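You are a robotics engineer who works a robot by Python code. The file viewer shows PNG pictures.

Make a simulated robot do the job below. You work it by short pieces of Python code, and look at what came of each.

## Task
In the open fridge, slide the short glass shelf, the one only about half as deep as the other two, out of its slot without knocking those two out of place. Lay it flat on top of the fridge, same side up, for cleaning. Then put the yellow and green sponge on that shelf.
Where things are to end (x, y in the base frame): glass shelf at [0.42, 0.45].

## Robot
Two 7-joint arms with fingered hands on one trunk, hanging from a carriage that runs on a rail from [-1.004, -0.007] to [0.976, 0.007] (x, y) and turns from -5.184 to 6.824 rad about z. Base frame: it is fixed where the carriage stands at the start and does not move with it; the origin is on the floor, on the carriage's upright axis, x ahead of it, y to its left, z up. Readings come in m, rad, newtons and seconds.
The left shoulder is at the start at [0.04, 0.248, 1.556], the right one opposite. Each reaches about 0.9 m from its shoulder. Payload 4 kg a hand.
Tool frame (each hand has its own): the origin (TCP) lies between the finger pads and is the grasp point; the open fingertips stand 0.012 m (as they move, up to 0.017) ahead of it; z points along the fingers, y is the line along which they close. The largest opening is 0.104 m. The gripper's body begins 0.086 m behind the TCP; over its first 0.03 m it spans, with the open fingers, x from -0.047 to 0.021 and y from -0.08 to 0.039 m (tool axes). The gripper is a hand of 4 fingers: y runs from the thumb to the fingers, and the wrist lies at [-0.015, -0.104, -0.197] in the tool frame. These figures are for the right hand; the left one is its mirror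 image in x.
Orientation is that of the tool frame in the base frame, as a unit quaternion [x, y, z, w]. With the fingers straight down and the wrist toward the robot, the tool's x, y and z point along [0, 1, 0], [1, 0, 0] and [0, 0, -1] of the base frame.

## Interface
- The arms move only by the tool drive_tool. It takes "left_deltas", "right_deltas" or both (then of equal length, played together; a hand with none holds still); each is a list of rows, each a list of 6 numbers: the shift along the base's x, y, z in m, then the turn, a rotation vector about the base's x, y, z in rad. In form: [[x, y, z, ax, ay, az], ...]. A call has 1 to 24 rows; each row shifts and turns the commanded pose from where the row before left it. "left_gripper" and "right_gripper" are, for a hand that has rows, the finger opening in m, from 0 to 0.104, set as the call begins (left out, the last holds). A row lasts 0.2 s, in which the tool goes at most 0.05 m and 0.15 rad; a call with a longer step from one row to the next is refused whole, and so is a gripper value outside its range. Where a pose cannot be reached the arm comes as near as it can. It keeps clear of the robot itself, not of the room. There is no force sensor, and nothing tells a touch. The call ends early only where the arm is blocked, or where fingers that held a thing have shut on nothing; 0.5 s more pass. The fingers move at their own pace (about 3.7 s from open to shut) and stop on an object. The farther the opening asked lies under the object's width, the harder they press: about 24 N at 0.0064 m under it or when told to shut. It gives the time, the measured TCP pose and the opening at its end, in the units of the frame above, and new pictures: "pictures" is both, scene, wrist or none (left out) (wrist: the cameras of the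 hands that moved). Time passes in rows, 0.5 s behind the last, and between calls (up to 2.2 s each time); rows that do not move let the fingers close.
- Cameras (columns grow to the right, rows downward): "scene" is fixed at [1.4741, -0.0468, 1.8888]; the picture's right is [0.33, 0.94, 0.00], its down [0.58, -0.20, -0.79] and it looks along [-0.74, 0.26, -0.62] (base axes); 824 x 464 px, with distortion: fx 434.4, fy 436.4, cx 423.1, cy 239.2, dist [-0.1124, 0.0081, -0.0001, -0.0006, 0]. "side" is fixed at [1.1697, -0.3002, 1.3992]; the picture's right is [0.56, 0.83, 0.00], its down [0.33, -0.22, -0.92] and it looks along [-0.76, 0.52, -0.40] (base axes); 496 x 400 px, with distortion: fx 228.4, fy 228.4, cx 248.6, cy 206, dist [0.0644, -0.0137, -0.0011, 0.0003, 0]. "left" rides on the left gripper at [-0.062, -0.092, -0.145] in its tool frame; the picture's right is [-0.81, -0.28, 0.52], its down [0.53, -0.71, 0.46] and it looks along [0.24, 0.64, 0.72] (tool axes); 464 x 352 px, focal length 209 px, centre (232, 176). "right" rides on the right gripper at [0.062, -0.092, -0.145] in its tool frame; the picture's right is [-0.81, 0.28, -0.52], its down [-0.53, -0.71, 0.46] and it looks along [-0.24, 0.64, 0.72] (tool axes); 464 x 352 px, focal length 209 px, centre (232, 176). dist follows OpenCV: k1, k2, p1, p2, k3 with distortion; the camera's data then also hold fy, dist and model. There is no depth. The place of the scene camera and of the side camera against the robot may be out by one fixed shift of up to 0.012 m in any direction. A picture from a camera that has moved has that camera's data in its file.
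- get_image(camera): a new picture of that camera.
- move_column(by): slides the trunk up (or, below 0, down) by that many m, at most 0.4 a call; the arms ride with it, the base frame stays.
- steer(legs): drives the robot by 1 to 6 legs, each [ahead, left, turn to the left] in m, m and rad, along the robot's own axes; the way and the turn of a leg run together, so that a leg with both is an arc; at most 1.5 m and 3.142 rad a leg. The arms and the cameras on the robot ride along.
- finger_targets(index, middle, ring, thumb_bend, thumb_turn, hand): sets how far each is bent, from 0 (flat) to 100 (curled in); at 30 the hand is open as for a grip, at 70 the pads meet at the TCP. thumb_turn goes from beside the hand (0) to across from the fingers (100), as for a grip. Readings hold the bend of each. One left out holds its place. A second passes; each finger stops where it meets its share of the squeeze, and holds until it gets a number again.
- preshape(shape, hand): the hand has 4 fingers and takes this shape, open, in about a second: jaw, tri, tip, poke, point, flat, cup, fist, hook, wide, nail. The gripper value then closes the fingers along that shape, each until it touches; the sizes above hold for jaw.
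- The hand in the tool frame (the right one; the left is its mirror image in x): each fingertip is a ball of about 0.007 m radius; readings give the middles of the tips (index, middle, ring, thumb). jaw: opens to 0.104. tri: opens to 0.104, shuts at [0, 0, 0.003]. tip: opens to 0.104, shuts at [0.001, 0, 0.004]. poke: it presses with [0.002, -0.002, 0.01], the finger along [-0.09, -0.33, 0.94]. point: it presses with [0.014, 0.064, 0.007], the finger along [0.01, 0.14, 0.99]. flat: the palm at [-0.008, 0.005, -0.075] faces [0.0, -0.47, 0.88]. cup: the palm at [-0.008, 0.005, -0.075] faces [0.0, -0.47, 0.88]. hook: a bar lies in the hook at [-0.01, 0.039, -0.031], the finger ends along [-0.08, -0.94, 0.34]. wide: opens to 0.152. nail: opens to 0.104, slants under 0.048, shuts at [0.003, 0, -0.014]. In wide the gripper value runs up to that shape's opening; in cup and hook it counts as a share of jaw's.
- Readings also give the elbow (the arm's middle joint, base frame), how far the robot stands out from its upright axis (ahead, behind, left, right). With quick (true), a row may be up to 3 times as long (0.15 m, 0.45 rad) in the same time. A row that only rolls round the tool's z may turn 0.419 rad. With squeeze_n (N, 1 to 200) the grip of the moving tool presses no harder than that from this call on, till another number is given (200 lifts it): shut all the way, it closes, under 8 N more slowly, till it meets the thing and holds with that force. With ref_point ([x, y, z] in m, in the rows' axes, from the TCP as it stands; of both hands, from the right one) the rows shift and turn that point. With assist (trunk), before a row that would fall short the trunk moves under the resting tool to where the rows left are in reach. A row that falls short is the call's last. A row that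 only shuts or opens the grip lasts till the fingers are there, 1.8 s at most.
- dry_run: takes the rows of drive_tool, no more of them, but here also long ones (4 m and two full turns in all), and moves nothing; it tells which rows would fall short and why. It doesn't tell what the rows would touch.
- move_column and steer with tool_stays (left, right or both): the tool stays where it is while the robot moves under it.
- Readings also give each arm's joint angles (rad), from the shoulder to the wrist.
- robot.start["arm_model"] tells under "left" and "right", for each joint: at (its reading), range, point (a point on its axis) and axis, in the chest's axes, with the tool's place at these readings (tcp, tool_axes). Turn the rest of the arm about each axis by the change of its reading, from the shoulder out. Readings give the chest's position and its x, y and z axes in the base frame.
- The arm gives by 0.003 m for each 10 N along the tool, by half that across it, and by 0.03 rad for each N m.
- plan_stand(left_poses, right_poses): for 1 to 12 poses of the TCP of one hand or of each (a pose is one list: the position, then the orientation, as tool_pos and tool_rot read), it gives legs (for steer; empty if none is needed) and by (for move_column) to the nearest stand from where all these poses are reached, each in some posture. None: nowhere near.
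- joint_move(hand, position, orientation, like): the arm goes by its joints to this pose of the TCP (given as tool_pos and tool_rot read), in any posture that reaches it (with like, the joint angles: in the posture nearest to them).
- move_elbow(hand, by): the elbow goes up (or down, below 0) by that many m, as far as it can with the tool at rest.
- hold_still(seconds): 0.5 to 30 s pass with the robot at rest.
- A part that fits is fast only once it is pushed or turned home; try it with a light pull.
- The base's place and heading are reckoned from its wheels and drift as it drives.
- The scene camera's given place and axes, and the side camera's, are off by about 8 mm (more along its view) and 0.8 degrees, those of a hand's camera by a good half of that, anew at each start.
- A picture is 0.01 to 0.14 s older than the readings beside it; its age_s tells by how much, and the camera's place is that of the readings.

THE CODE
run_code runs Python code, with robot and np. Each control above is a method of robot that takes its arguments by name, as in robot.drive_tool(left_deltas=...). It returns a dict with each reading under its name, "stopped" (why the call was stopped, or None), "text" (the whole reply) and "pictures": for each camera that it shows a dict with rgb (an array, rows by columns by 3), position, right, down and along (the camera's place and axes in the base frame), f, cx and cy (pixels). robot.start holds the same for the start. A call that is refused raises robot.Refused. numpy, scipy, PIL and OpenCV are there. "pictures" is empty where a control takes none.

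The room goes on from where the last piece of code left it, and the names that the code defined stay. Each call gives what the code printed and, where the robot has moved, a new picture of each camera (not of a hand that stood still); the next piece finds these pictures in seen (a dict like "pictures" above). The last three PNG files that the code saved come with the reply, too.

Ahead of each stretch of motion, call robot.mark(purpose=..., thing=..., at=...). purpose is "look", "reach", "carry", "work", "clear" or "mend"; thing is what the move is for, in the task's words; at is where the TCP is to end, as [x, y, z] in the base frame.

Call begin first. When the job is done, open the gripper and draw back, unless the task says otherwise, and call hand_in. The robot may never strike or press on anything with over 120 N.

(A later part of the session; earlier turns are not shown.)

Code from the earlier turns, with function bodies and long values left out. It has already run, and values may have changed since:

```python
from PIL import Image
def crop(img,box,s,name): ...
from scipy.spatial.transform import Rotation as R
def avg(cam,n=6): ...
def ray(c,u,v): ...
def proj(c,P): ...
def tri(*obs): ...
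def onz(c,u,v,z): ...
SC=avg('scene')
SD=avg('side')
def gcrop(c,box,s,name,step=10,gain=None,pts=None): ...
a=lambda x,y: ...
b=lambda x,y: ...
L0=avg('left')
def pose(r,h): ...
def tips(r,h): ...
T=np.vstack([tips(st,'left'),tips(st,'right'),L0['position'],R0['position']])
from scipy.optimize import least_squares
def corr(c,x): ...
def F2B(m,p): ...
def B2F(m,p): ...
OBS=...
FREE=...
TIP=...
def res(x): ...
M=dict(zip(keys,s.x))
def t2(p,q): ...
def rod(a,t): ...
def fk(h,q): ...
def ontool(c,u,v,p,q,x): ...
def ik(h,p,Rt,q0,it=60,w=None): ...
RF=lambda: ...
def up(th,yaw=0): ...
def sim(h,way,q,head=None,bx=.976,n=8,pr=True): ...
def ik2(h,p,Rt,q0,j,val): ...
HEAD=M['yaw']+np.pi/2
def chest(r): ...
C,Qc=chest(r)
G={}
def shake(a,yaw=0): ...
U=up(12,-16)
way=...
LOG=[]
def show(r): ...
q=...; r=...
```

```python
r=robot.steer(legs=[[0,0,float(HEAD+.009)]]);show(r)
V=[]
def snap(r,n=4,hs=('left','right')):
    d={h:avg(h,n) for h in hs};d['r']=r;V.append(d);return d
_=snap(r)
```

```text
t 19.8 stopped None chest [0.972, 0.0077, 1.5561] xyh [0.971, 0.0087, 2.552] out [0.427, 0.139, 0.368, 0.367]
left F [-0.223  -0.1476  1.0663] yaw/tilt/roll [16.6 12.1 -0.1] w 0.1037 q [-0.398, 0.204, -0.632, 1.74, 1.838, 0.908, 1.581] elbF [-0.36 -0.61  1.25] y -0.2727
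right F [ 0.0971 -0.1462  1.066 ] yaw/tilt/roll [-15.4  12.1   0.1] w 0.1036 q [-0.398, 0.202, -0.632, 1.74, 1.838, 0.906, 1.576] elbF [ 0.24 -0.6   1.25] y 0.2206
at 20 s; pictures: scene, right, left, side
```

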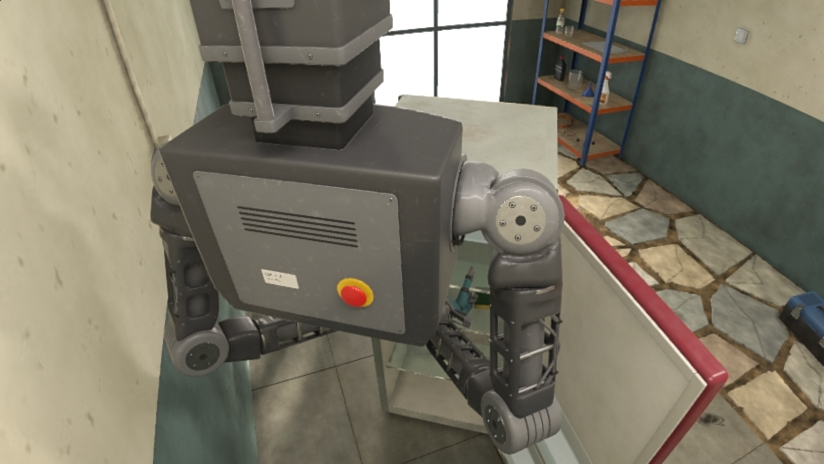

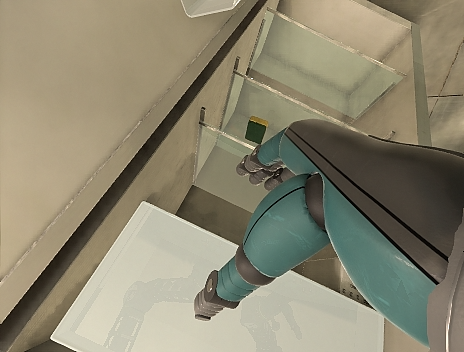

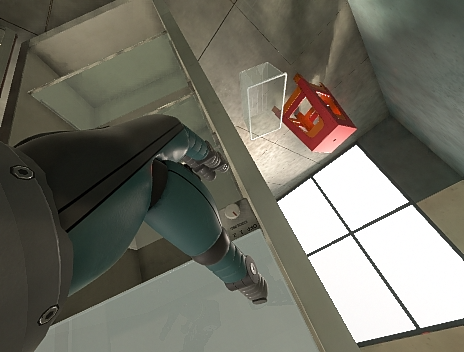

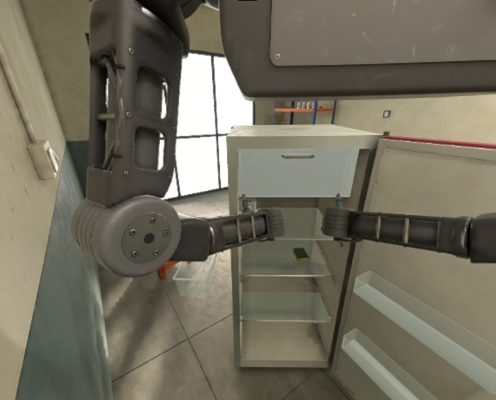

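```python
r=robot.move_column(by=-.36);show(r);_=snap(r)
if not r['stopped']:
    r=robot.move_column(by=-.31);show(r);_=snap(r)
def wire(m=None):
    m=m or M;g=dict(m);E=[]
    for a,b in [('(-w,0,zf)','(-w,0,hi)'),('(w,0,zf)','(w,0,hi)'),('(-W,0,0)','(-W,0,H)'),('(W,0,0)','(W,0,H)'),('(-w,0,zf)','(w,0,zf)'),('(-W,0,H)','(W,0,H)'),('(-W,D,H)','(W,D,H)'),('(-W,0,H)','(-W,D,H)'),('(W,0,H)','(W,D,H)'),('(-s,v1,z1)','(s,v1,z1)'),('(-s,v1+d1,z1)','(s,v1+d1,z1)'),('(-s,v1,z1)','(-s,v1+d1,z1)'),('(s,v1,z1)','(s,v1+d1,z1)'),('(-s,v2,z2)','(s,v2,z2)'),('(-s,v3,z3)','(s,v3,z3)')]:
        E.append(F2B(m,np.linspace(eval(a,{},g),eval(b,{},g),20)))
    return np.vstack(E)
def vis(c,P):
    P=np.atleast_2d(P);k=(P-c['position'])@c['along']>.03;uv=proj(c,P[k]);return uv[(np.abs(uv)<2000).all(1)]
Image.fromarray(np.hstack([V[1]['left']['rgb'],V[1]['right']['rgb']]).astype('uint8')).resize((1856,704),Image.BICUBIC).save('c.png')
for h,nm in(('left','a.png'),('right','b.png')): gcrop(V[-1][h],(0,0,464,352),3,nm,step=20,pts=vis(V[-1][h],wire()))
```

```text
t 24.6 stopped None chest [0.9729, 0.0076, 1.1944] xyh [0.971, 0.0087, 2.552] out [0.428, 0.14, 0.367, 0.367]
left F [-0.2224 -0.1469  0.7075] yaw/tilt/roll [16.5 12.1 -0.2] w 0.1037 q [-0.4, 0.204, -0.632, 1.745, 1.84, 0.908, 1.576] elbF [-0.36 -0.6   0.89] y -0.2717
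right F [ 0.0985 -0.1456  0.7067] yaw/tilt/roll [-15.5  11.9   0. ] w 0.1036 q [-0.398, 0.202, -0.632, 1.745, 1.84, 0.906, 1.571] elbF [ 0.24 -0.6   0.89] y 0.2199
t 28.9 stopped None chest [0.973, 0.0069, 0.885] xyh [0.971, 0.0087, 2.552] out [0.428, 0.14, 0.368, 0.366]
left F [-0.2228 -0.1472  0.3972] yaw/tilt/roll [16.4 11.9 -0.2] w 0.1037 q [-0.396, 0.206, -0.634, 1.744, 1.841, 0.909, 1.578] elbF [-0.35 -0.61  0.58] y -0.2717
right F [ 0.0971 -0.1444  0.3964] yaw/tilt/roll [-15.5  11.9   0. ] w 0.1036 q [-0.4, 0.201, -0.628, 1.742, 1.838, 0.902, 1.573] elbF [ 0.24 -0.6   0.58] y 0.2204
at 29 s; pictures: scene, right, left, side, c.png, a.png, b.png
```

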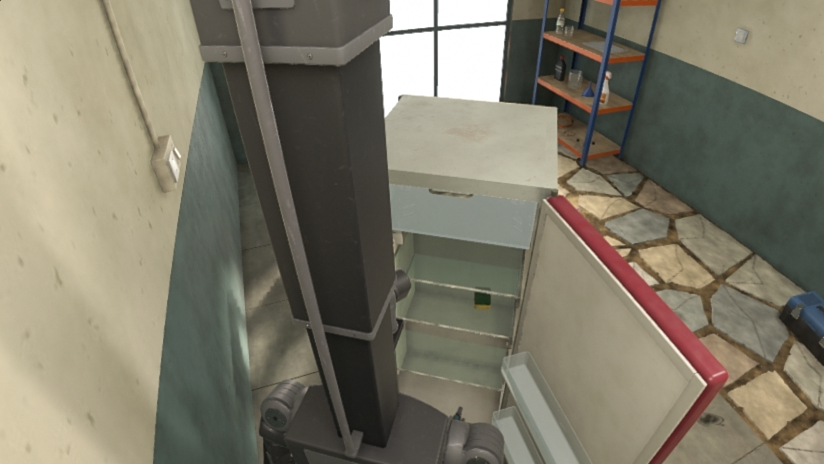

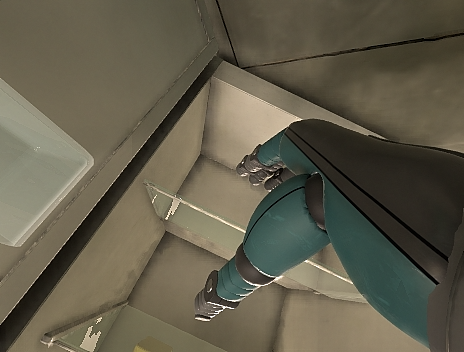

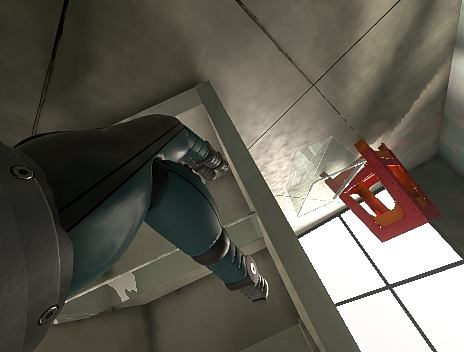

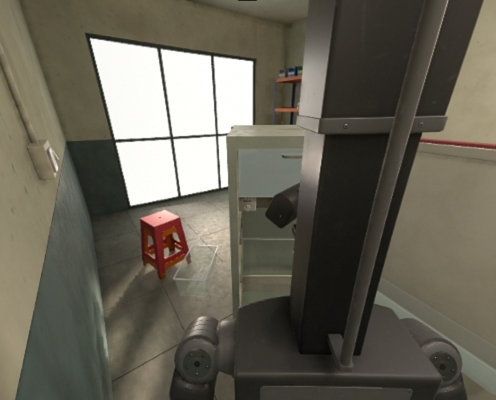

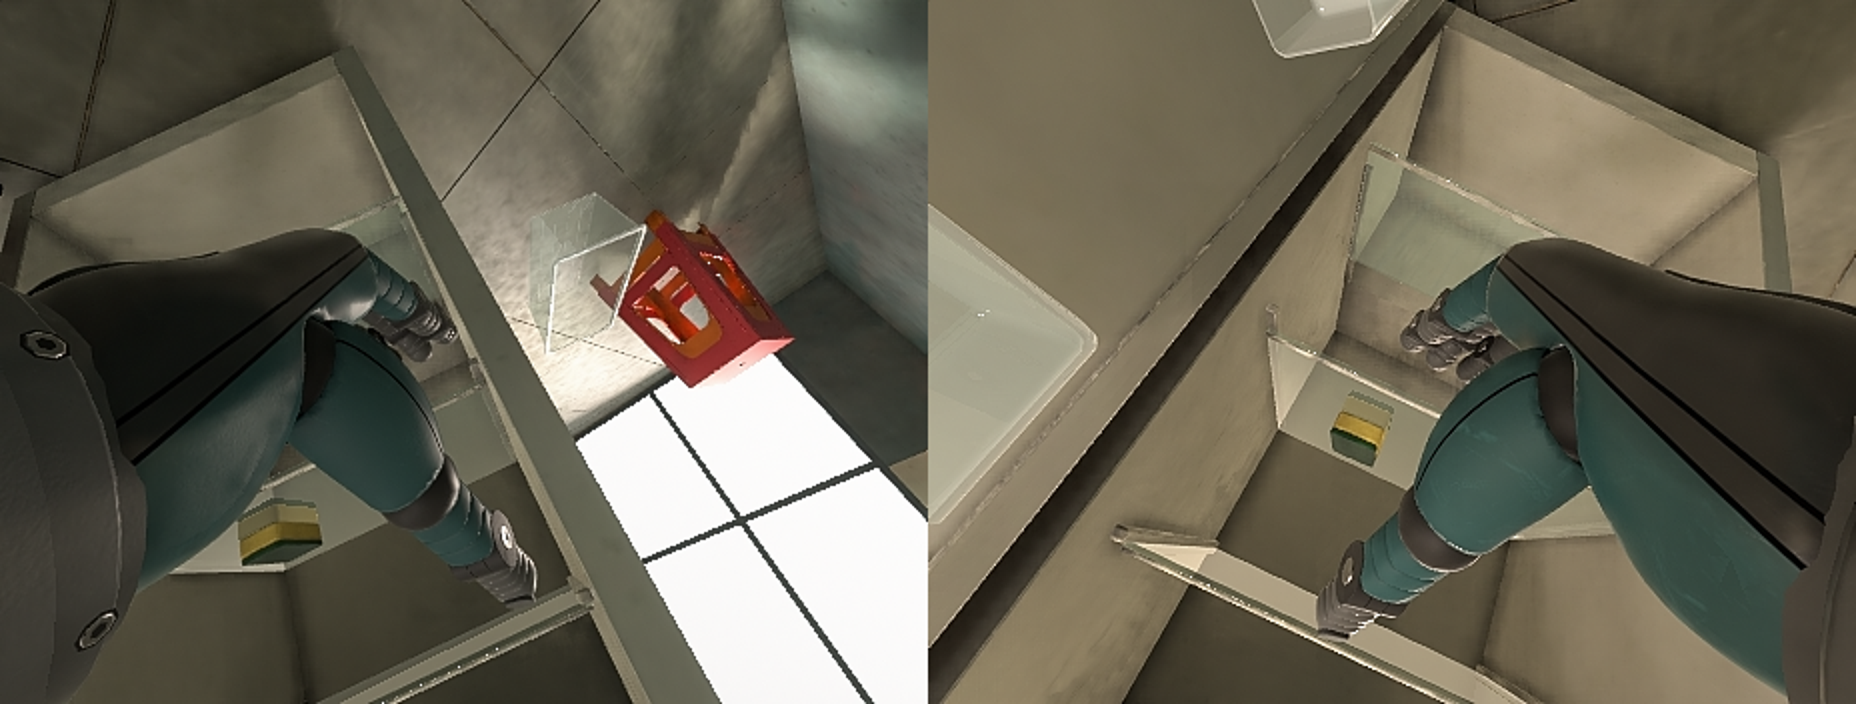

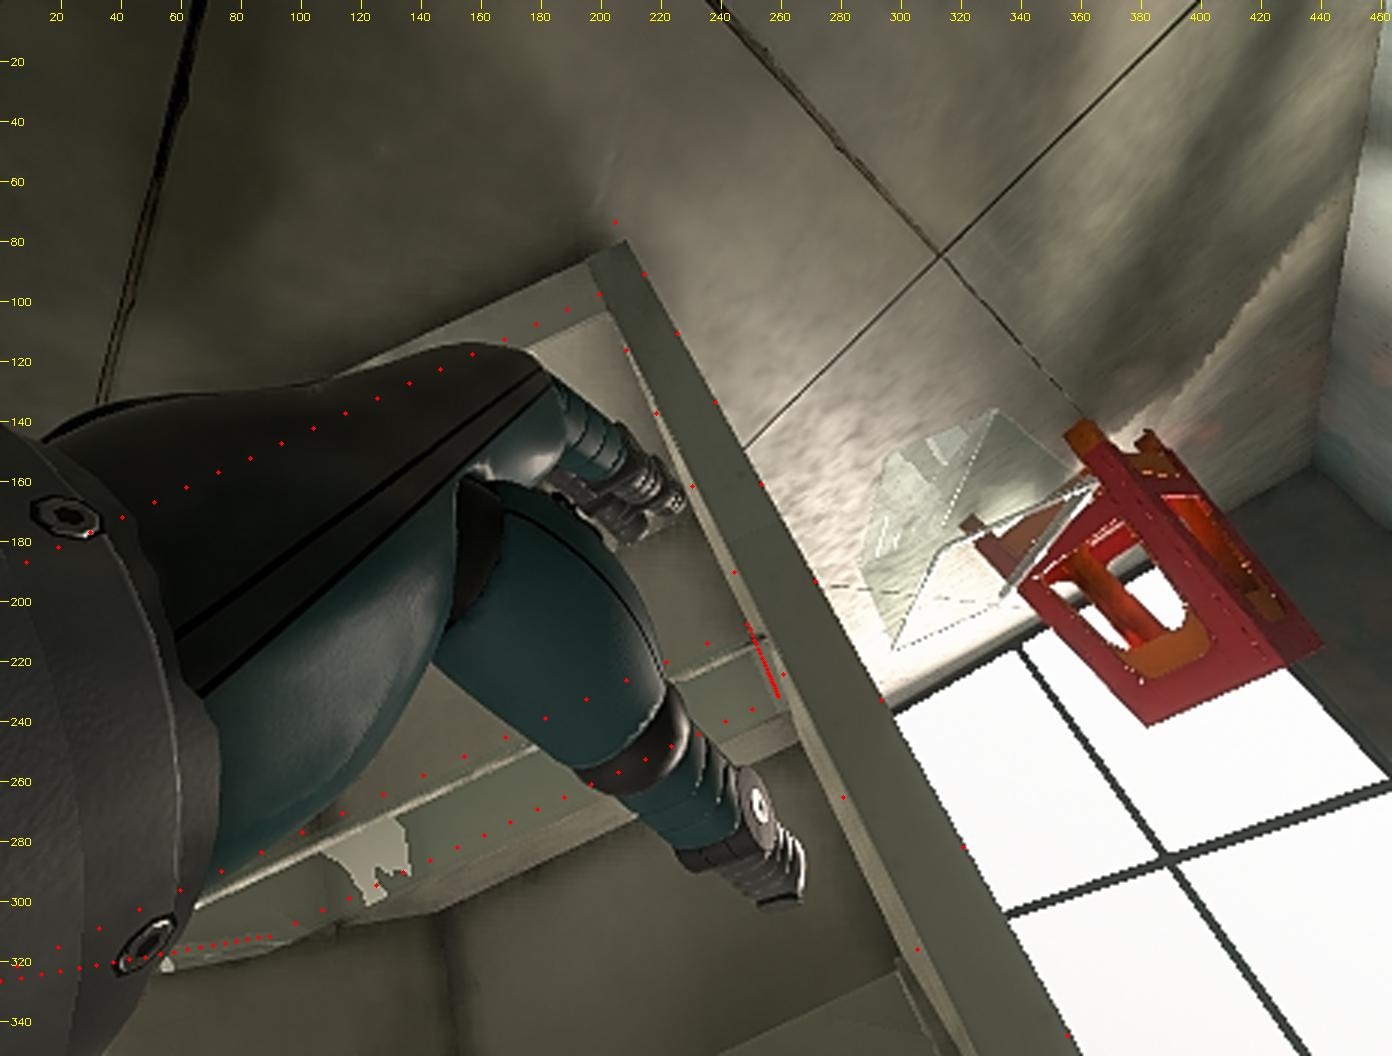

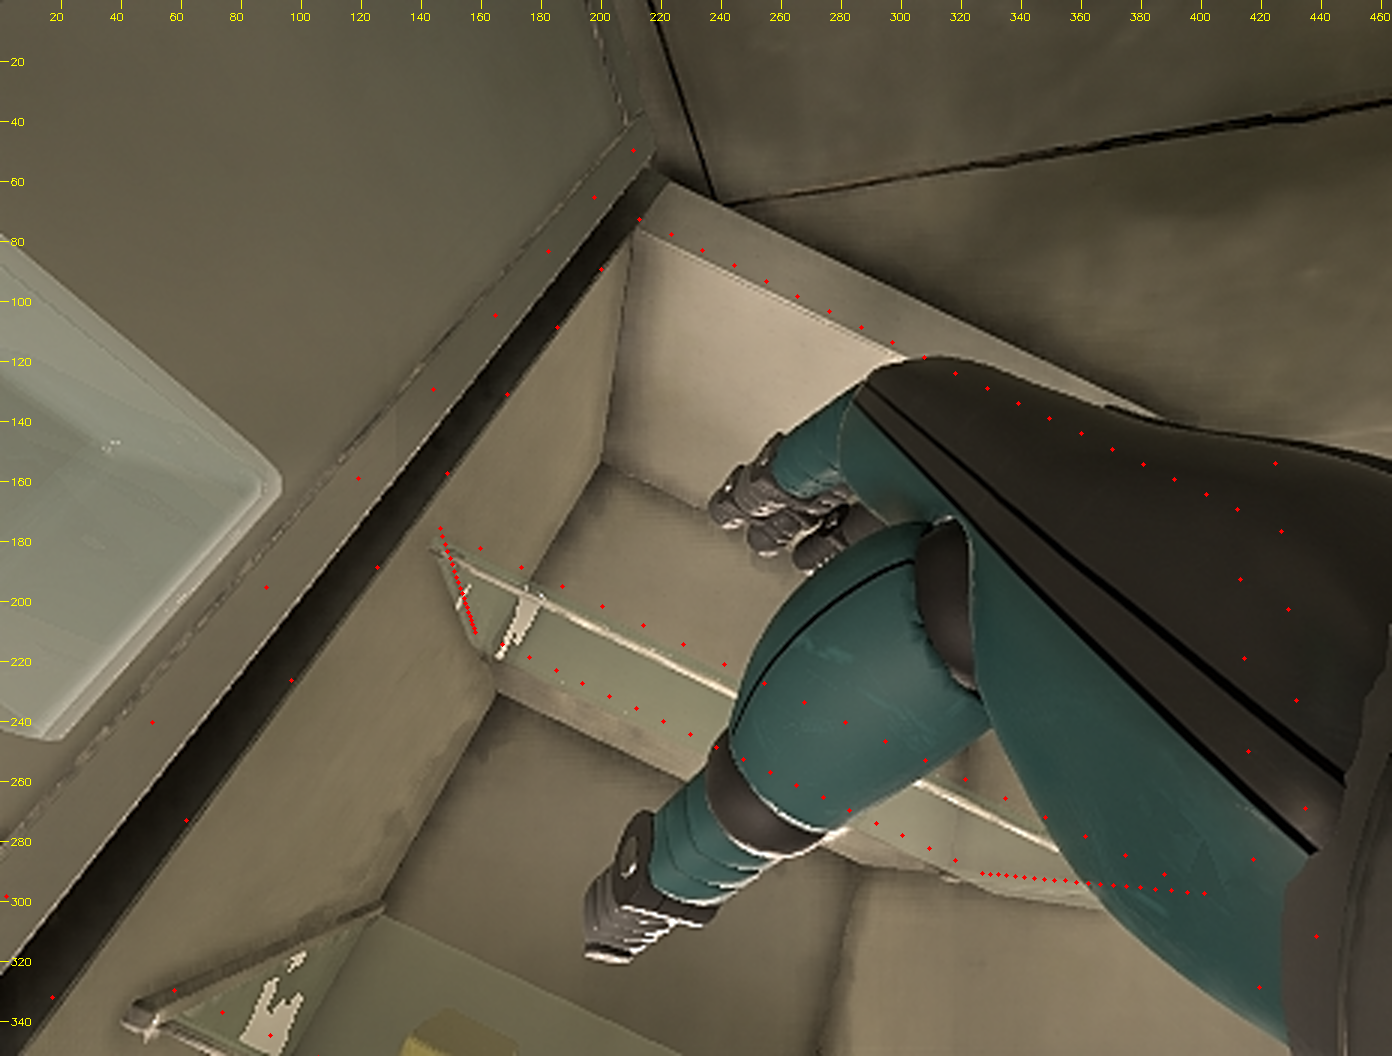

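```python
gcrop(V[0]['right'],(130,0,440,220),4.5,'a.png',step=10,gain=1)
gcrop(V[1]['right'],(150,0,300,245),6,'b.png',step=10,gain=1)
gcrop(V[2]['right'],(130,165,250,265),11,'c.png',step=5,gain=1)
```

```text
at 29 s; pictures: a.png, b.png, c.png
```

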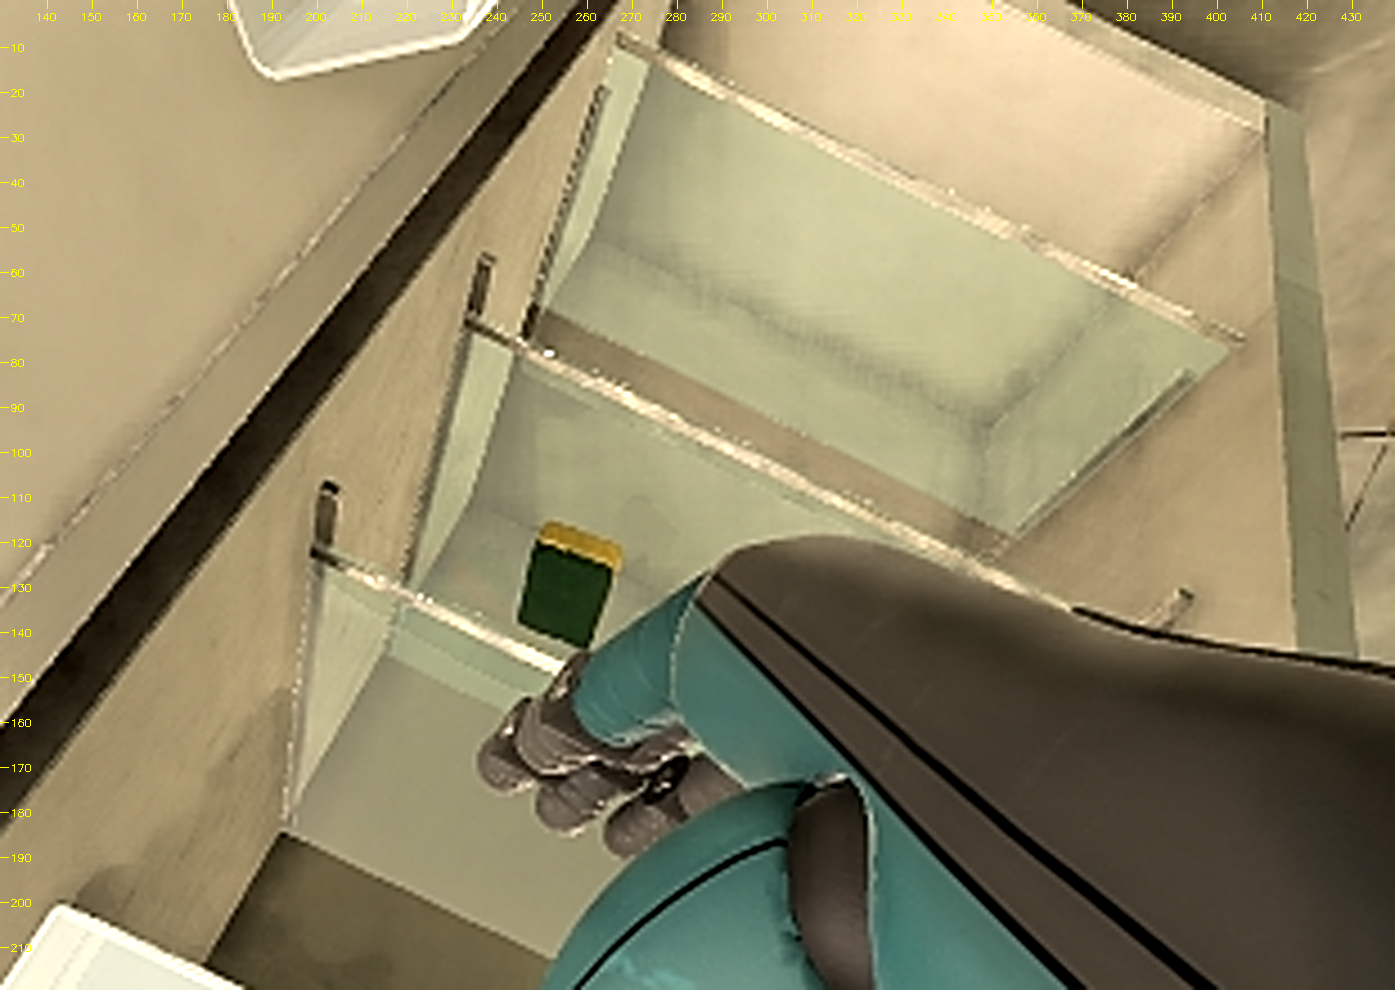

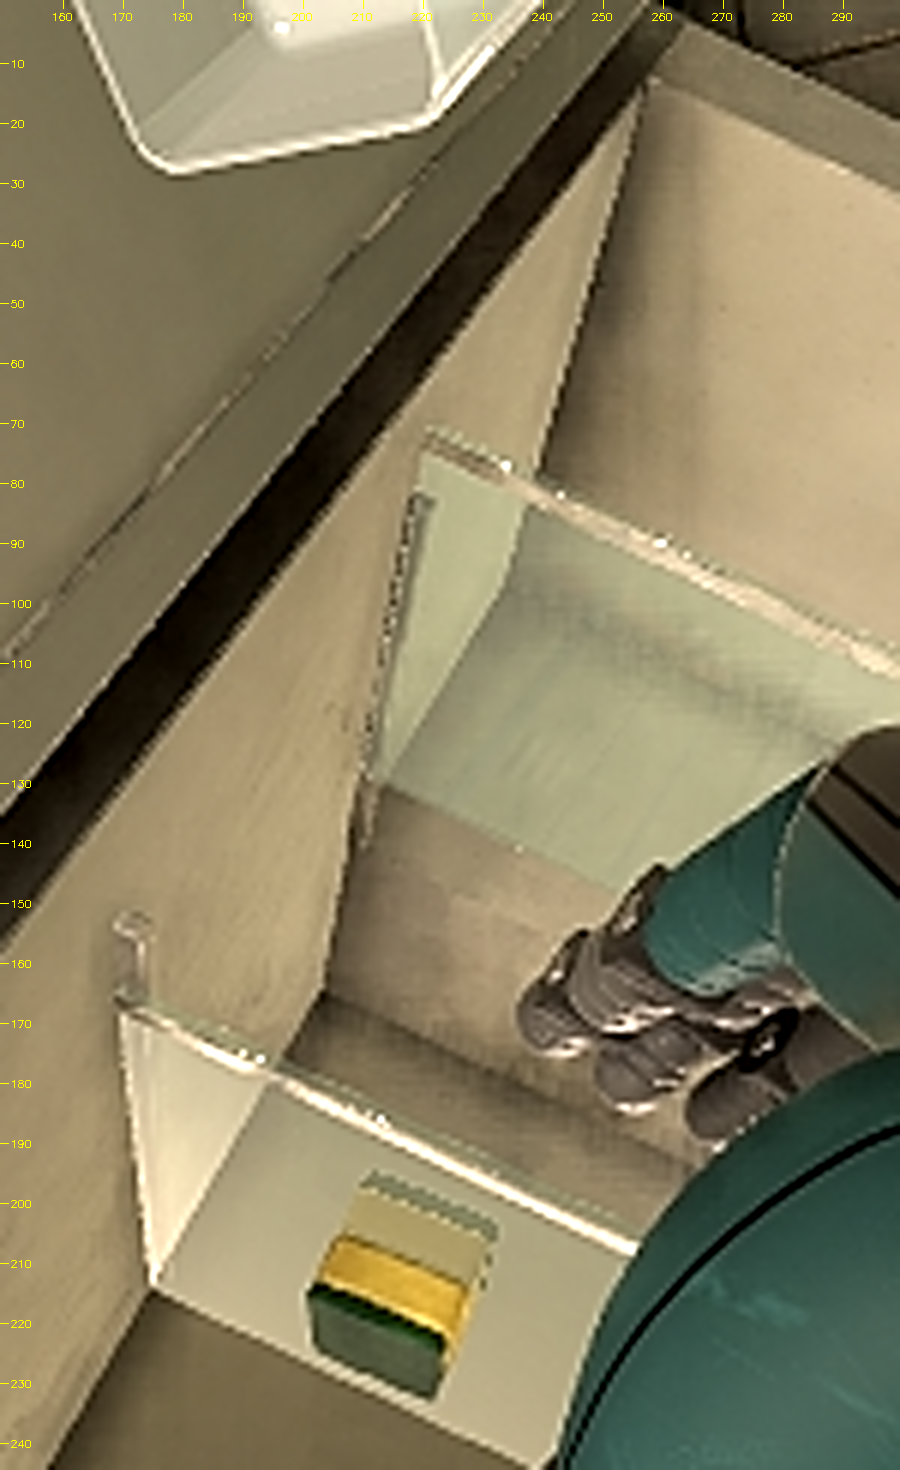

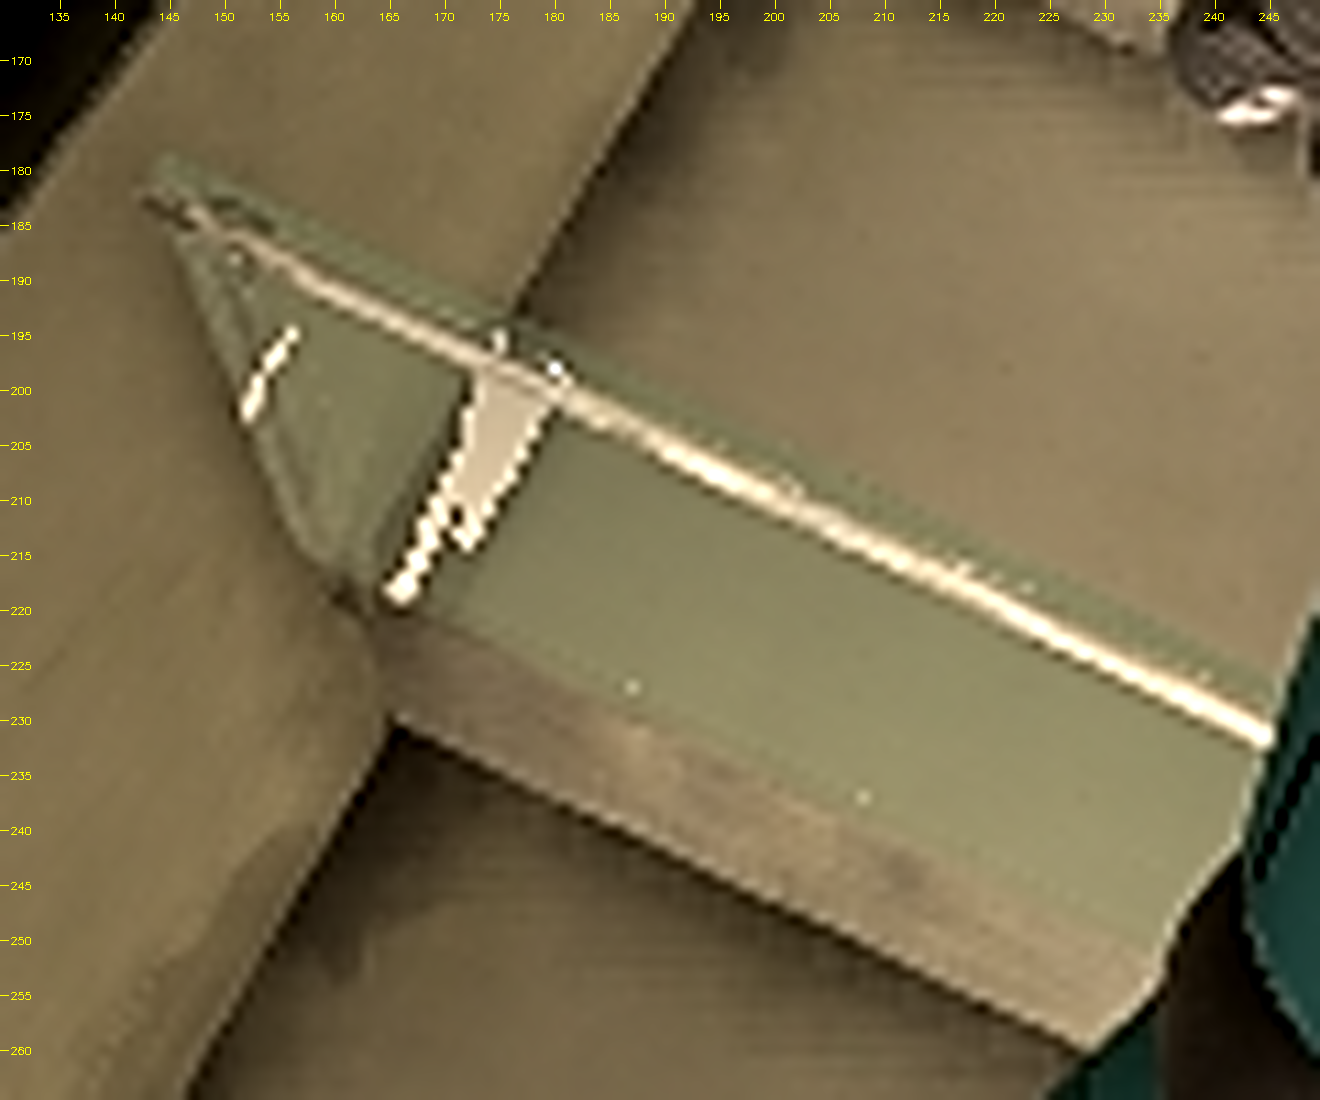

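```python
gcrop(V[0]['left'],(0,0,280,260),4.5,'a.png',step=10,gain=1)
gcrop(V[1]['left'],(100,10,320,330),4.5,'b.png',step=10,gain=1)
gcrop(V[2]['left'],(200,190,290,270),12,'c.png',step=5,gain=1)
```

```text
at 29 s; pictures: a.png, b.png, c.png
```

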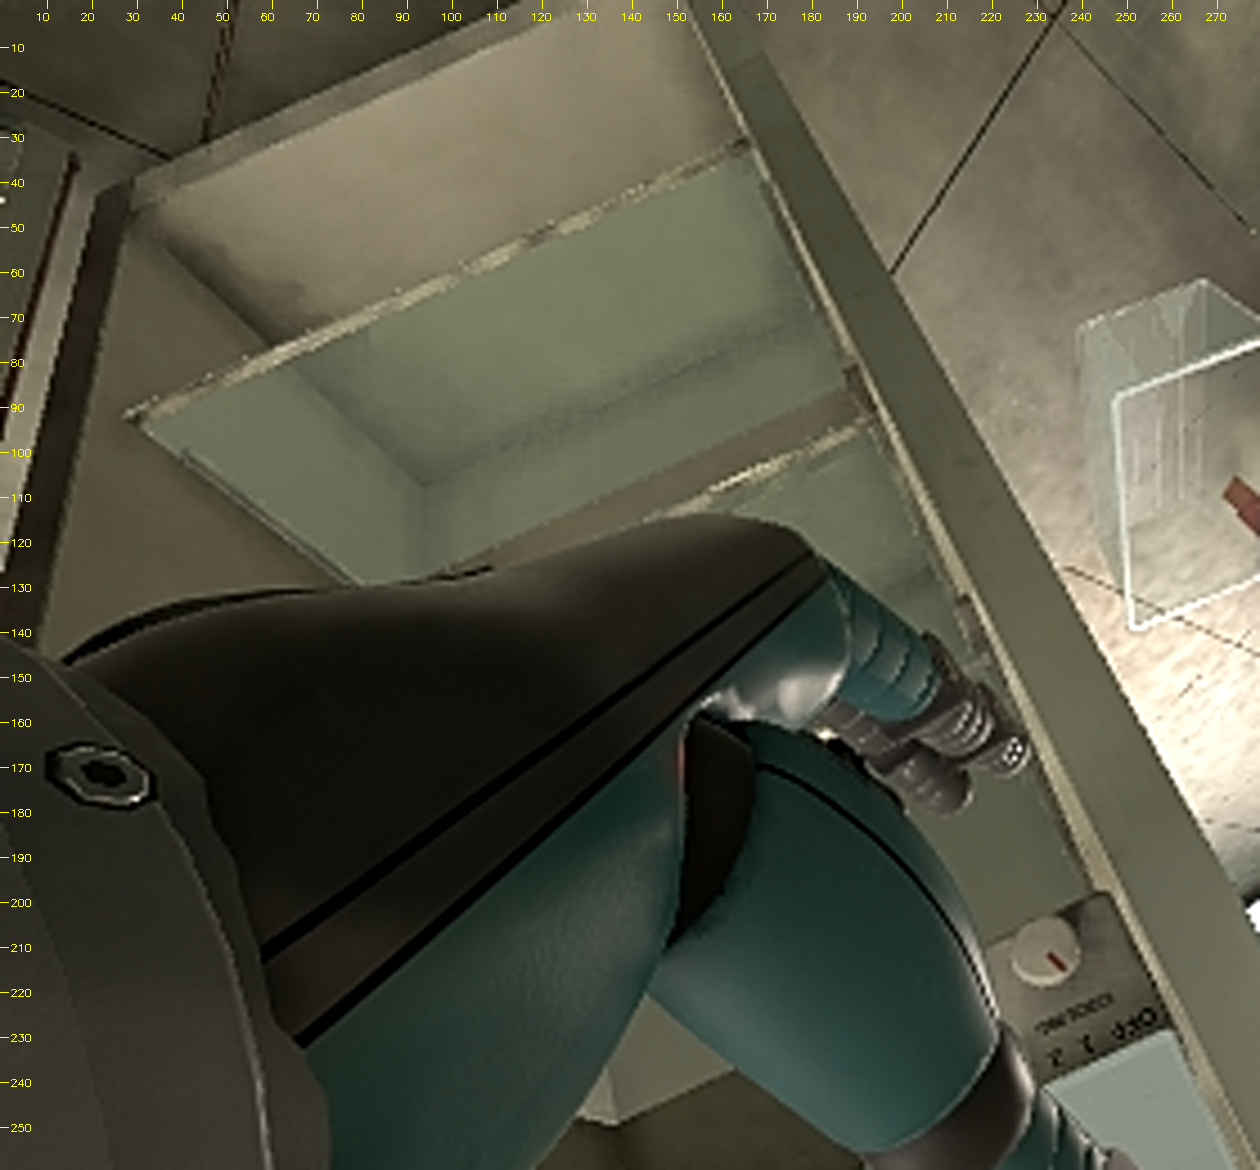

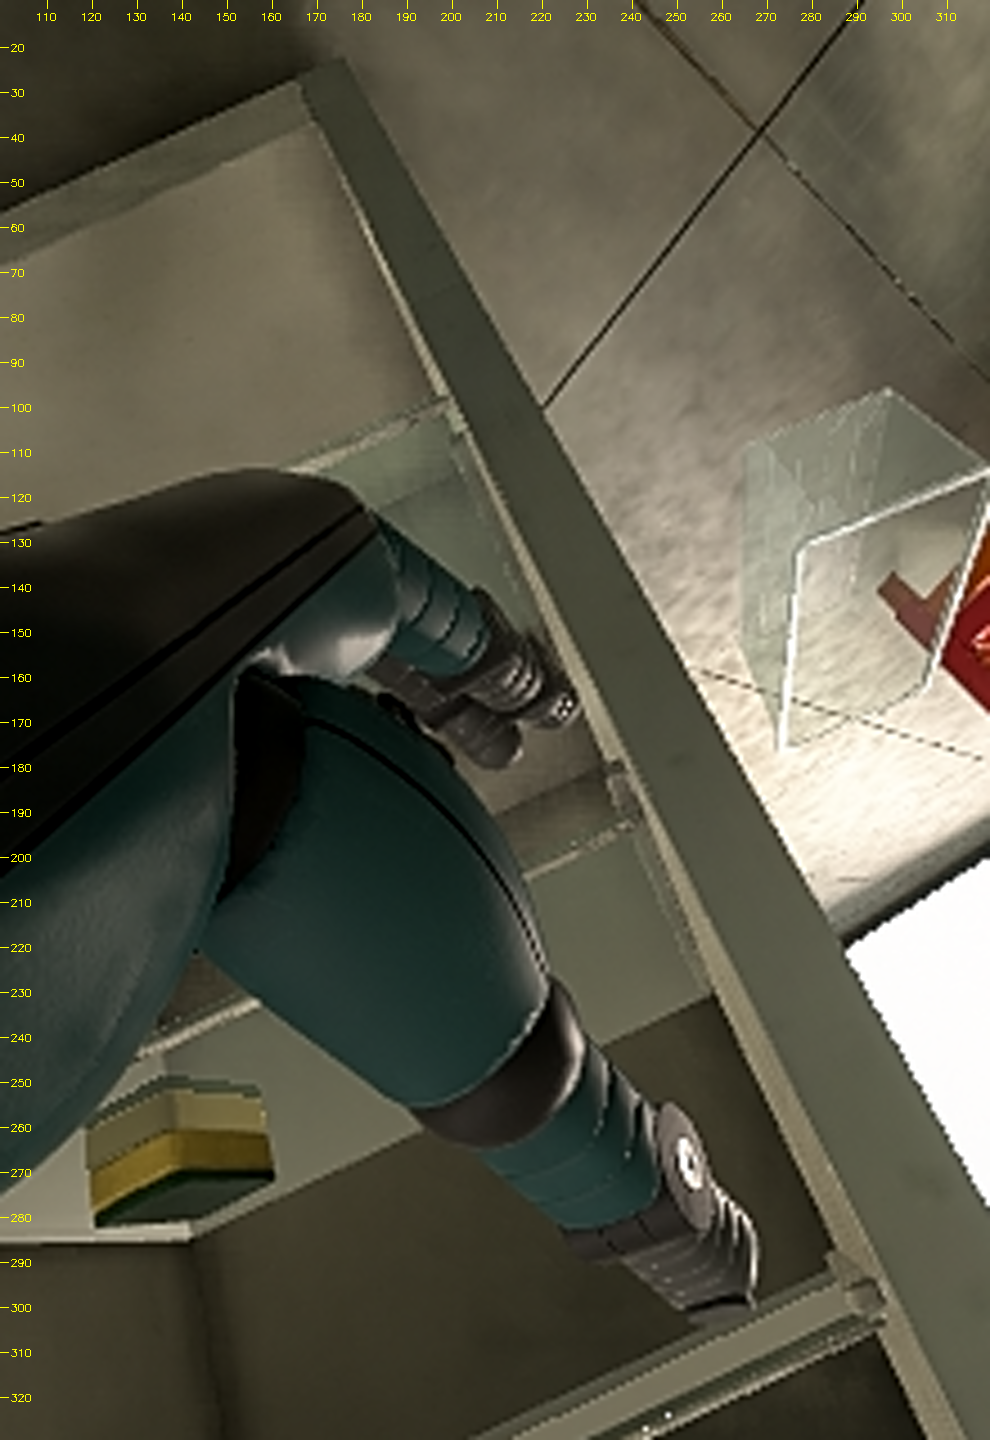

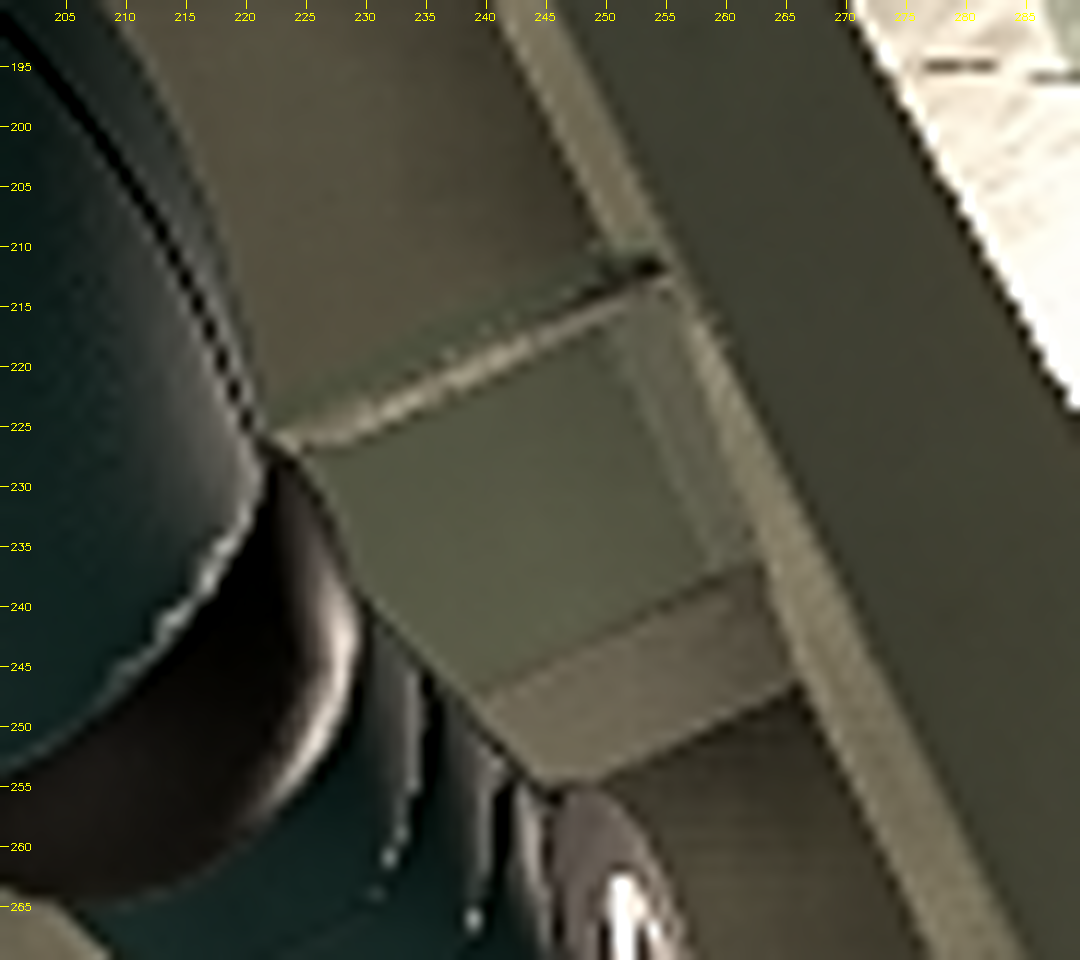

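```python
def cp(x0,y0,s): return lambda X,Y:(x0+X/s-.5,y0+Y/s-.5)
r0,r1,r2,l0,l1,l2,f3=cp(130,0,4.5),cp(150,0,6),cp(130,165,11),cp(0,0,4.5),cp(100,10,4.5),cp(200,190,12),cp(0,0,3)
FR,FL,BR,BL='(s,v1,z1)','(-s,v1,z1)','(s,v1+d1,z1)','(-s,v1+d1,z1)'
def spc(m,a,b,top): 
    c,s_=np.cos(m['sy']),np.sin(m['sy']);x,y=a*m['sw']/2,b*m['sl']/2
    return (m['su']+c*x-s_*y,m['sv']+s_*x+c*y,m['z2']+top*m['sh'])
WO=[(0,'right',FR,r0(617,38)),(0,'right',FL,r0(1244,340)),(0,'right',BR,r0(528,303)),(0,'right',BL,r0(1012,535)),(0,'right','(s,v2,z2)',r0(466,323)),(0,'right','(s,v3,z3)',r0(311,551)),(0,'right','(s,vb,z3)',r0(283,831)),(0,'right','(-w,0,zf)',r0(1266,132)),(0,'right','(-w,0,zb)',r0(1264,99)),(0,'right','(-W,0,zb)',r0(1299,113)),
(0,'right','spc(m,1,-1,1)',r0(537,539)),(0,'right','spc(m,-1,-1,1)',r0(615,572)),(0,'right','spc(m,-1,1,1)',r0(589,648)),(0,'right','spc(m,1,1,1)',r0(517,620)),(0,'right','(fu,fv,fz)',r0(60,903)),
(1,'right',FR,r1(423,440)),(1,'right',BR,r1(365,775)),(1,'right','(s,v2,z2)',r1(116,1005)),(1,'right','(s,vb,z2)',r1(152,1289)),(1,'right','(w,0,zf)',r1(648,78)),(1,'right','(w,0,zb)',r1(680,15)),(1,'right','(-w,0,zf)',(414.5,87.5)),(1,'right','(-w,0,zb)',(414,75.5)),
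(1,'right','spc(m,1,-1,1)',r1(306,1281)),(1,'right','spc(m,-1,-1,1)',r1(448,1336)),(1,'right','spc(m,-1,1,1)',r1(434,1401)),(1,'right','spc(m,1,1,1)',r1(313,1346)),(1,'right','spc(m,1,-1,0)',r1(335,1233)),(1,'right','spc(m,-1,-1,0)',r1(472,1286)),
(2,'right',FR,r2(143,200)),(2,'right',BR,r2(320,572)),(2,'right','(w,0,zf)',f3(635,229)),(2,'right','(w,0,zb)',f3(669,181)),
(0,'left',FR,l0(124,418)),(0,'left',FL,l0(750,143)),(0,'left','(w,0,zf)',l0(128,213)),(0,'left','(w,0,zb)',l0(135,178)),(0,'left','(ku,kv,kz)',l0(1046,953)),(0,'left','(-s,v2,z2)',l0(874,423)),(0,'left','(s,vb,z3)',l0(613,1123)),
(1,'left','(-W,0,zb)',l1(341,57)),(1,'left','(-w,0,zb)',l1(298,78)),(1,'left','(-w,0,zf)',l1(318,122)),(1,'left',FL,l1(450,402)),(1,'left','(-s,v2,z2)',l1(637,822)),(1,'left','(s,vb,z2)',l1(190,1240)),(1,'left','spc(m,-1,-1,1)',l1(178,1178)),(1,'left','spc(m,-1,1,1)',l1(275,1180)),(1,'left','spc(m,1,-1,1)',l1(95,1226)),(1,'left','spc(m,-1,-1,0)',l1(176,1130)),
(2,'left',FL,l2(665,266)),(2,'left',BL,l2(760,562)),(2,'left','(-W,0,zb)',f3(626,240)),(2,'left','(-w,0,zb)',f3(585,260)),(2,'left','(-w,0,zf)',f3(610,312))]
WL=[(2,'right',FL,FR,r2(1265,735)),(2,'right',FL,FR,r2(700,465)),(2,'right',FL,FR,f3(918,783)),(2,'right',FL,FR,f3(1057,849)),(2,'left',FL,FR,f3(197,906)),(2,'left',FL,FR,f3(535,749)),(2,'right',BL,BR,r2(1150,935)),
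(2,'left','(-W,0,0)','(-W,0,1)',f3(1083,1054)),(2,'left','(-W,0,0)','(-W,0,1)',f3(745,450)),(2,'left','(-w,0,0)','(-w,0,1)',f3(975,1054)),(2,'right','(w,0,0)','(w,0,1)',f3(20,1054)),(1,'left','(-W,0,0)','(-W,0,1)',l1(988,1205)),(1,'left','(-w,0,0)','(-w,0,1)',l1(963,1438)),(0,'left','(-W,0,0)','(-W,0,1)',l0(1245,910)),(0,'right','(w,0,0)','(w,0,1)',r0(0,835)),(1,'right','(w,0,0)','(w,0,1)',r1(0,958))]
WT=[('right',0,(242.4,168.4),1),('right',1,(255,177.7),1),('right',2,(270,184),1),('right',3,(204.5,308),2),('left',0,(221.7,166.2),1),('left',1,(209,174),1),('left',3,(257.5,291),2)]
OBS2=OBS+[('(ku,kv,kz)',FREE[0][1]),('(fu,fv,fz)',FREE[1][1])]
def wcorr(c,x):
    B=np.array([c['right'],c['down'],c['along']]).T
    return corr(c,np.r_[B@x[:3],B@x[3:6]])
M0=dict(M)
P1=dict(M);P1.update(su=.107,sv=.267,sy=.12,sw=.066,sl=.095,sh=.028,ku=-.208,kv=.08,kz=.976,fu=.244,fv=.075,fz=1.03,dx=0,dy=0,dh=0)
def fit(P1):
    keys=list(P1);n=len(keys)
    def res(x):
        m=dict(zip(keys,x));g=dict(m,m=m,spc=spc);r=[]
        X={'left':x[n+12:n+18],'right':x[n+18:n+24]}
        cs=[corr(SC,x[n:n+6]),corr(SD,x[n+6:n+12]),wcorr(L0,X['left'])]
        c0=np.array([.972,.007,0]);Qd=R.from_euler('z',m['dh'])
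        for e,o in OBS2:
            P=Qd.apply(F2B(m,eval(e,g))-c0)+c0+[m['dx'],m['dy'],0]
            for i,uv in o.items(): r+=list((proj(cs[i],P)[0]-uv)/.6)
        for j,o in TIP:
            for i,uv in o.items(): r+=list((proj(cs[i],T[j])[0]-uv)/.8)
        cc={(i,h):wcorr(V[i][h],X[h]) for i,h in set((o[0],o[1]) for o in WO+WL)}
        for i,h,e,uv in WO: r+=list((proj(cc[i,h],F2B(m,eval(e,g)))[0]-uv)/.6)
        for i,h,a,b,uv in WL:
            o,d=ray(cc[i,h],*uv);nn=np.cross(F2B(m,eval(a,g))-o,F2B(m,eval(b,g))-o);r.append(nn@d/np.linalg.norm(nn)*209/.5)
        for h,j,uv,sg in WT: r+=list((proj(cc[0,h],tips(V[0]['r'],h)[j])[0]-uv)/sg)
        for i in range(4):
            k=.55 if i>=2 else 1
            r+=list(x[n+6*i:n+6*i+3]/(np.array([.008,.008,.014 if i>=2 else .008])*k))+list(x[n+6*i+3:n+6*i+6]/(.012*k))
        r+=[m['dx']/.005,m['dy']/.003,m['dh']/.01]
        return np.array(r)
    s=least_squares(res,np.r_[list(P1.values()),np.zeros(24)],loss='soft_l1',x_scale=.01,max_nfev=30)
    sd=np.sqrt(np.diag(np.linalg.inv(s.jac.T@s.jac)))
    print('; '.join('%s %.4f (%.4f)'%t for t in zip(keys,s.x,sd)));print(s.x[n:].reshape(4,6),np.abs(s.fun).max(),s.fun.std())
    return dict(zip(keys,s.x)),dict(zip(('scene','side','left','right'),s.x[n:].reshape(4,6)))
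M,XC=fit(P1);show(r)
```

```text
x 0.5529 (0.0020); y 0.3599 (0.0018); yaw 0.9770 (0.0028); W 0.2806 (0.0009); H 1.3009 (0.0015); D 0.5465 (0.0087); w 0.2450 (0.0007); hi 1.2522 (0.0016); zf 0.0860 (0.0026); zb 0.0236 (0.0026); s 0.2407 (0.0006); z1 0.3500 (0.0010); v1 0.0229 (0.0016); d1 0.2073 (0.0017); z2 0.5853 (0.0012); v2 0.0966 (0.0020); z3 0.8068 (0.0016); v3 0.0954 (0.0022); vb 0.4782 (0.0037); su 0.1063 (0.0009); sv 0.2611 (0.0025); sy 0.1214 (0.0136); sw 0.0636 (0.0012); sl 0.0929 (0.0032); sh 0.0275 (0.0012); ku -0.2061 (0.0011); kv 0.0828 (0.0049); kz 0.9782 (0.0025); fu 0.2422 (0.0016); fv 0.0791 (0.0044); fz 1.0328 (0.0019); dx 0.0063 (0.0026); dy -0.0004 (0.0021); dh 0.0011 (0.0042)
[[-0.0056  0.0095 -0.0098 -0.0131 -0.0071 -0.0118]
 [-0.0012  0.0051 -0.006   0.0039  0.0043  0.0039]
 [-0.0013  0.003   0.0045  0.0085  0.0019 -0.0028]
 [ 0.0009 -0.0037  0.0137 -0.0096 -0.0052  0.0032]] 4.06977176115764 0.9298379408076985
t 28.9 stopped None chest [0.973, 0.0069, 0.885] xyh [0.971, 0.0087, 2.552] out [0.428, 0.14, 0.368, 0.366]
left F [-0.2196 -0.1482  0.3972] yaw/tilt/roll [16.3 11.9 -0.2] w 0.1037 q [-0.396, 0.206, -0.634, 1.744, 1.841, 0.909, 1.578] elbF [-0.35 -0.61  0.58] y -0.2717
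right F [ 0.1003 -0.1461  0.3964] yaw/tilt/roll [-15.6  11.9   0. ] w 0.1036 q [-0.4, 0.201, -0.628, 1.742, 1.838, 0.902, 1.573] elbF [ 0.24 -0.61  0.58] y 0.2204
at 29 s; pictures: none, as the robot has not moved
```

```python
from scipy.interpolate import PchipInterpolator
def cur(r,h):
    p,q=pose(r,h);return B2F(M,p),RF().inv()*q
def rows(start,way,n,ease=.6,ts=None):
    P=np.array([start[0]]+[w[0] for w in way],float);RV=np.array([np.zeros(3)]+[((w[1] if w[1] is not None else start[1])*start[1].inv()).as_rotvec() for w in way])
    if ts is None:
        d=np.maximum(np.linalg.norm(np.diff(P,axis=0),axis=1),np.linalg.norm(np.diff(RV,axis=0),axis=1)/3)+1e-6;ts=np.r_[0,np.cumsum(d)]/d.sum()
    t=np.linspace(0,1,n+1);t=(1-ease)*t+ease*(1-np.cos(np.pi*t))/2
    p=PchipInterpolator(ts,P)(t);q=R.from_rotvec(PchipInterpolator(ts,RV)(t))
    return np.c_[RF().apply(np.diff(p,axis=0)),RF().apply((q[1:]*q[:-1].inv()).as_rotvec())].round(5).tolist()
SG={'left':-1,'right':1};UU={h:up(12,-SG[h]*16) for h in SG}
A={h+'_deltas':rows(cur(r,h),[((SG[h]*.16,-.02,.347),UU[h]),((SG[h]*.16,.070,.347),UU[h])],14) for h in SG}
print(robot.dry_run(**A)['text'])
B={h+'_deltas':rows(cur(r,h),[((SG[h]*.16,-.19,.36),UU[h]),((SG[h]*.16-.065,-.19,.36),UU[h]),((SG[h]*.16-.065,-.19,.58),UU[h]),((SG[h]*.16,-.024,.58),UU[h]),((SG[h]*.16,-.024,.55),UU[h]),((SG[h]*.16,-.1,.55),UU[h]),((SG[h]*.16,-.1,.65),UU[h]),((SG[h]*.16,.05,.65),UU[h])],24) for h in SG}
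print(robot.dry_run(**B)['text'])
```

```text
every row is in reach
left fingertips at the last pose, as now bent (base frame): [[0.39, 0.265, 0.29], [0.394, 0.281, 0.289], [0.402, 0.297, 0.287], [0.416, 0.263, 0.404]]
right fingertips at the last pose, as now bent (base frame): [[0.58, 0.547, 0.291], [0.566, 0.537, 0.29], [0.556, 0.523, 0.289], [0.592, 0.523, 0.405]]
every row is in reach
left fingertips at the last pose, as now bent (base frame): [[0.406, 0.254, 0.592], [0.41, 0.27, 0.592], [0.419, 0.285, 0.59], [0.432, 0.252, 0.707]]
right fingertips at the last pose, as now bent (base frame): [[0.597, 0.535, 0.594], [0.583, 0.525, 0.593], [0.572, 0.511, 0.592], [0.608, 0.512, 0.708]]
at 29 s; pictures: scene, side
```

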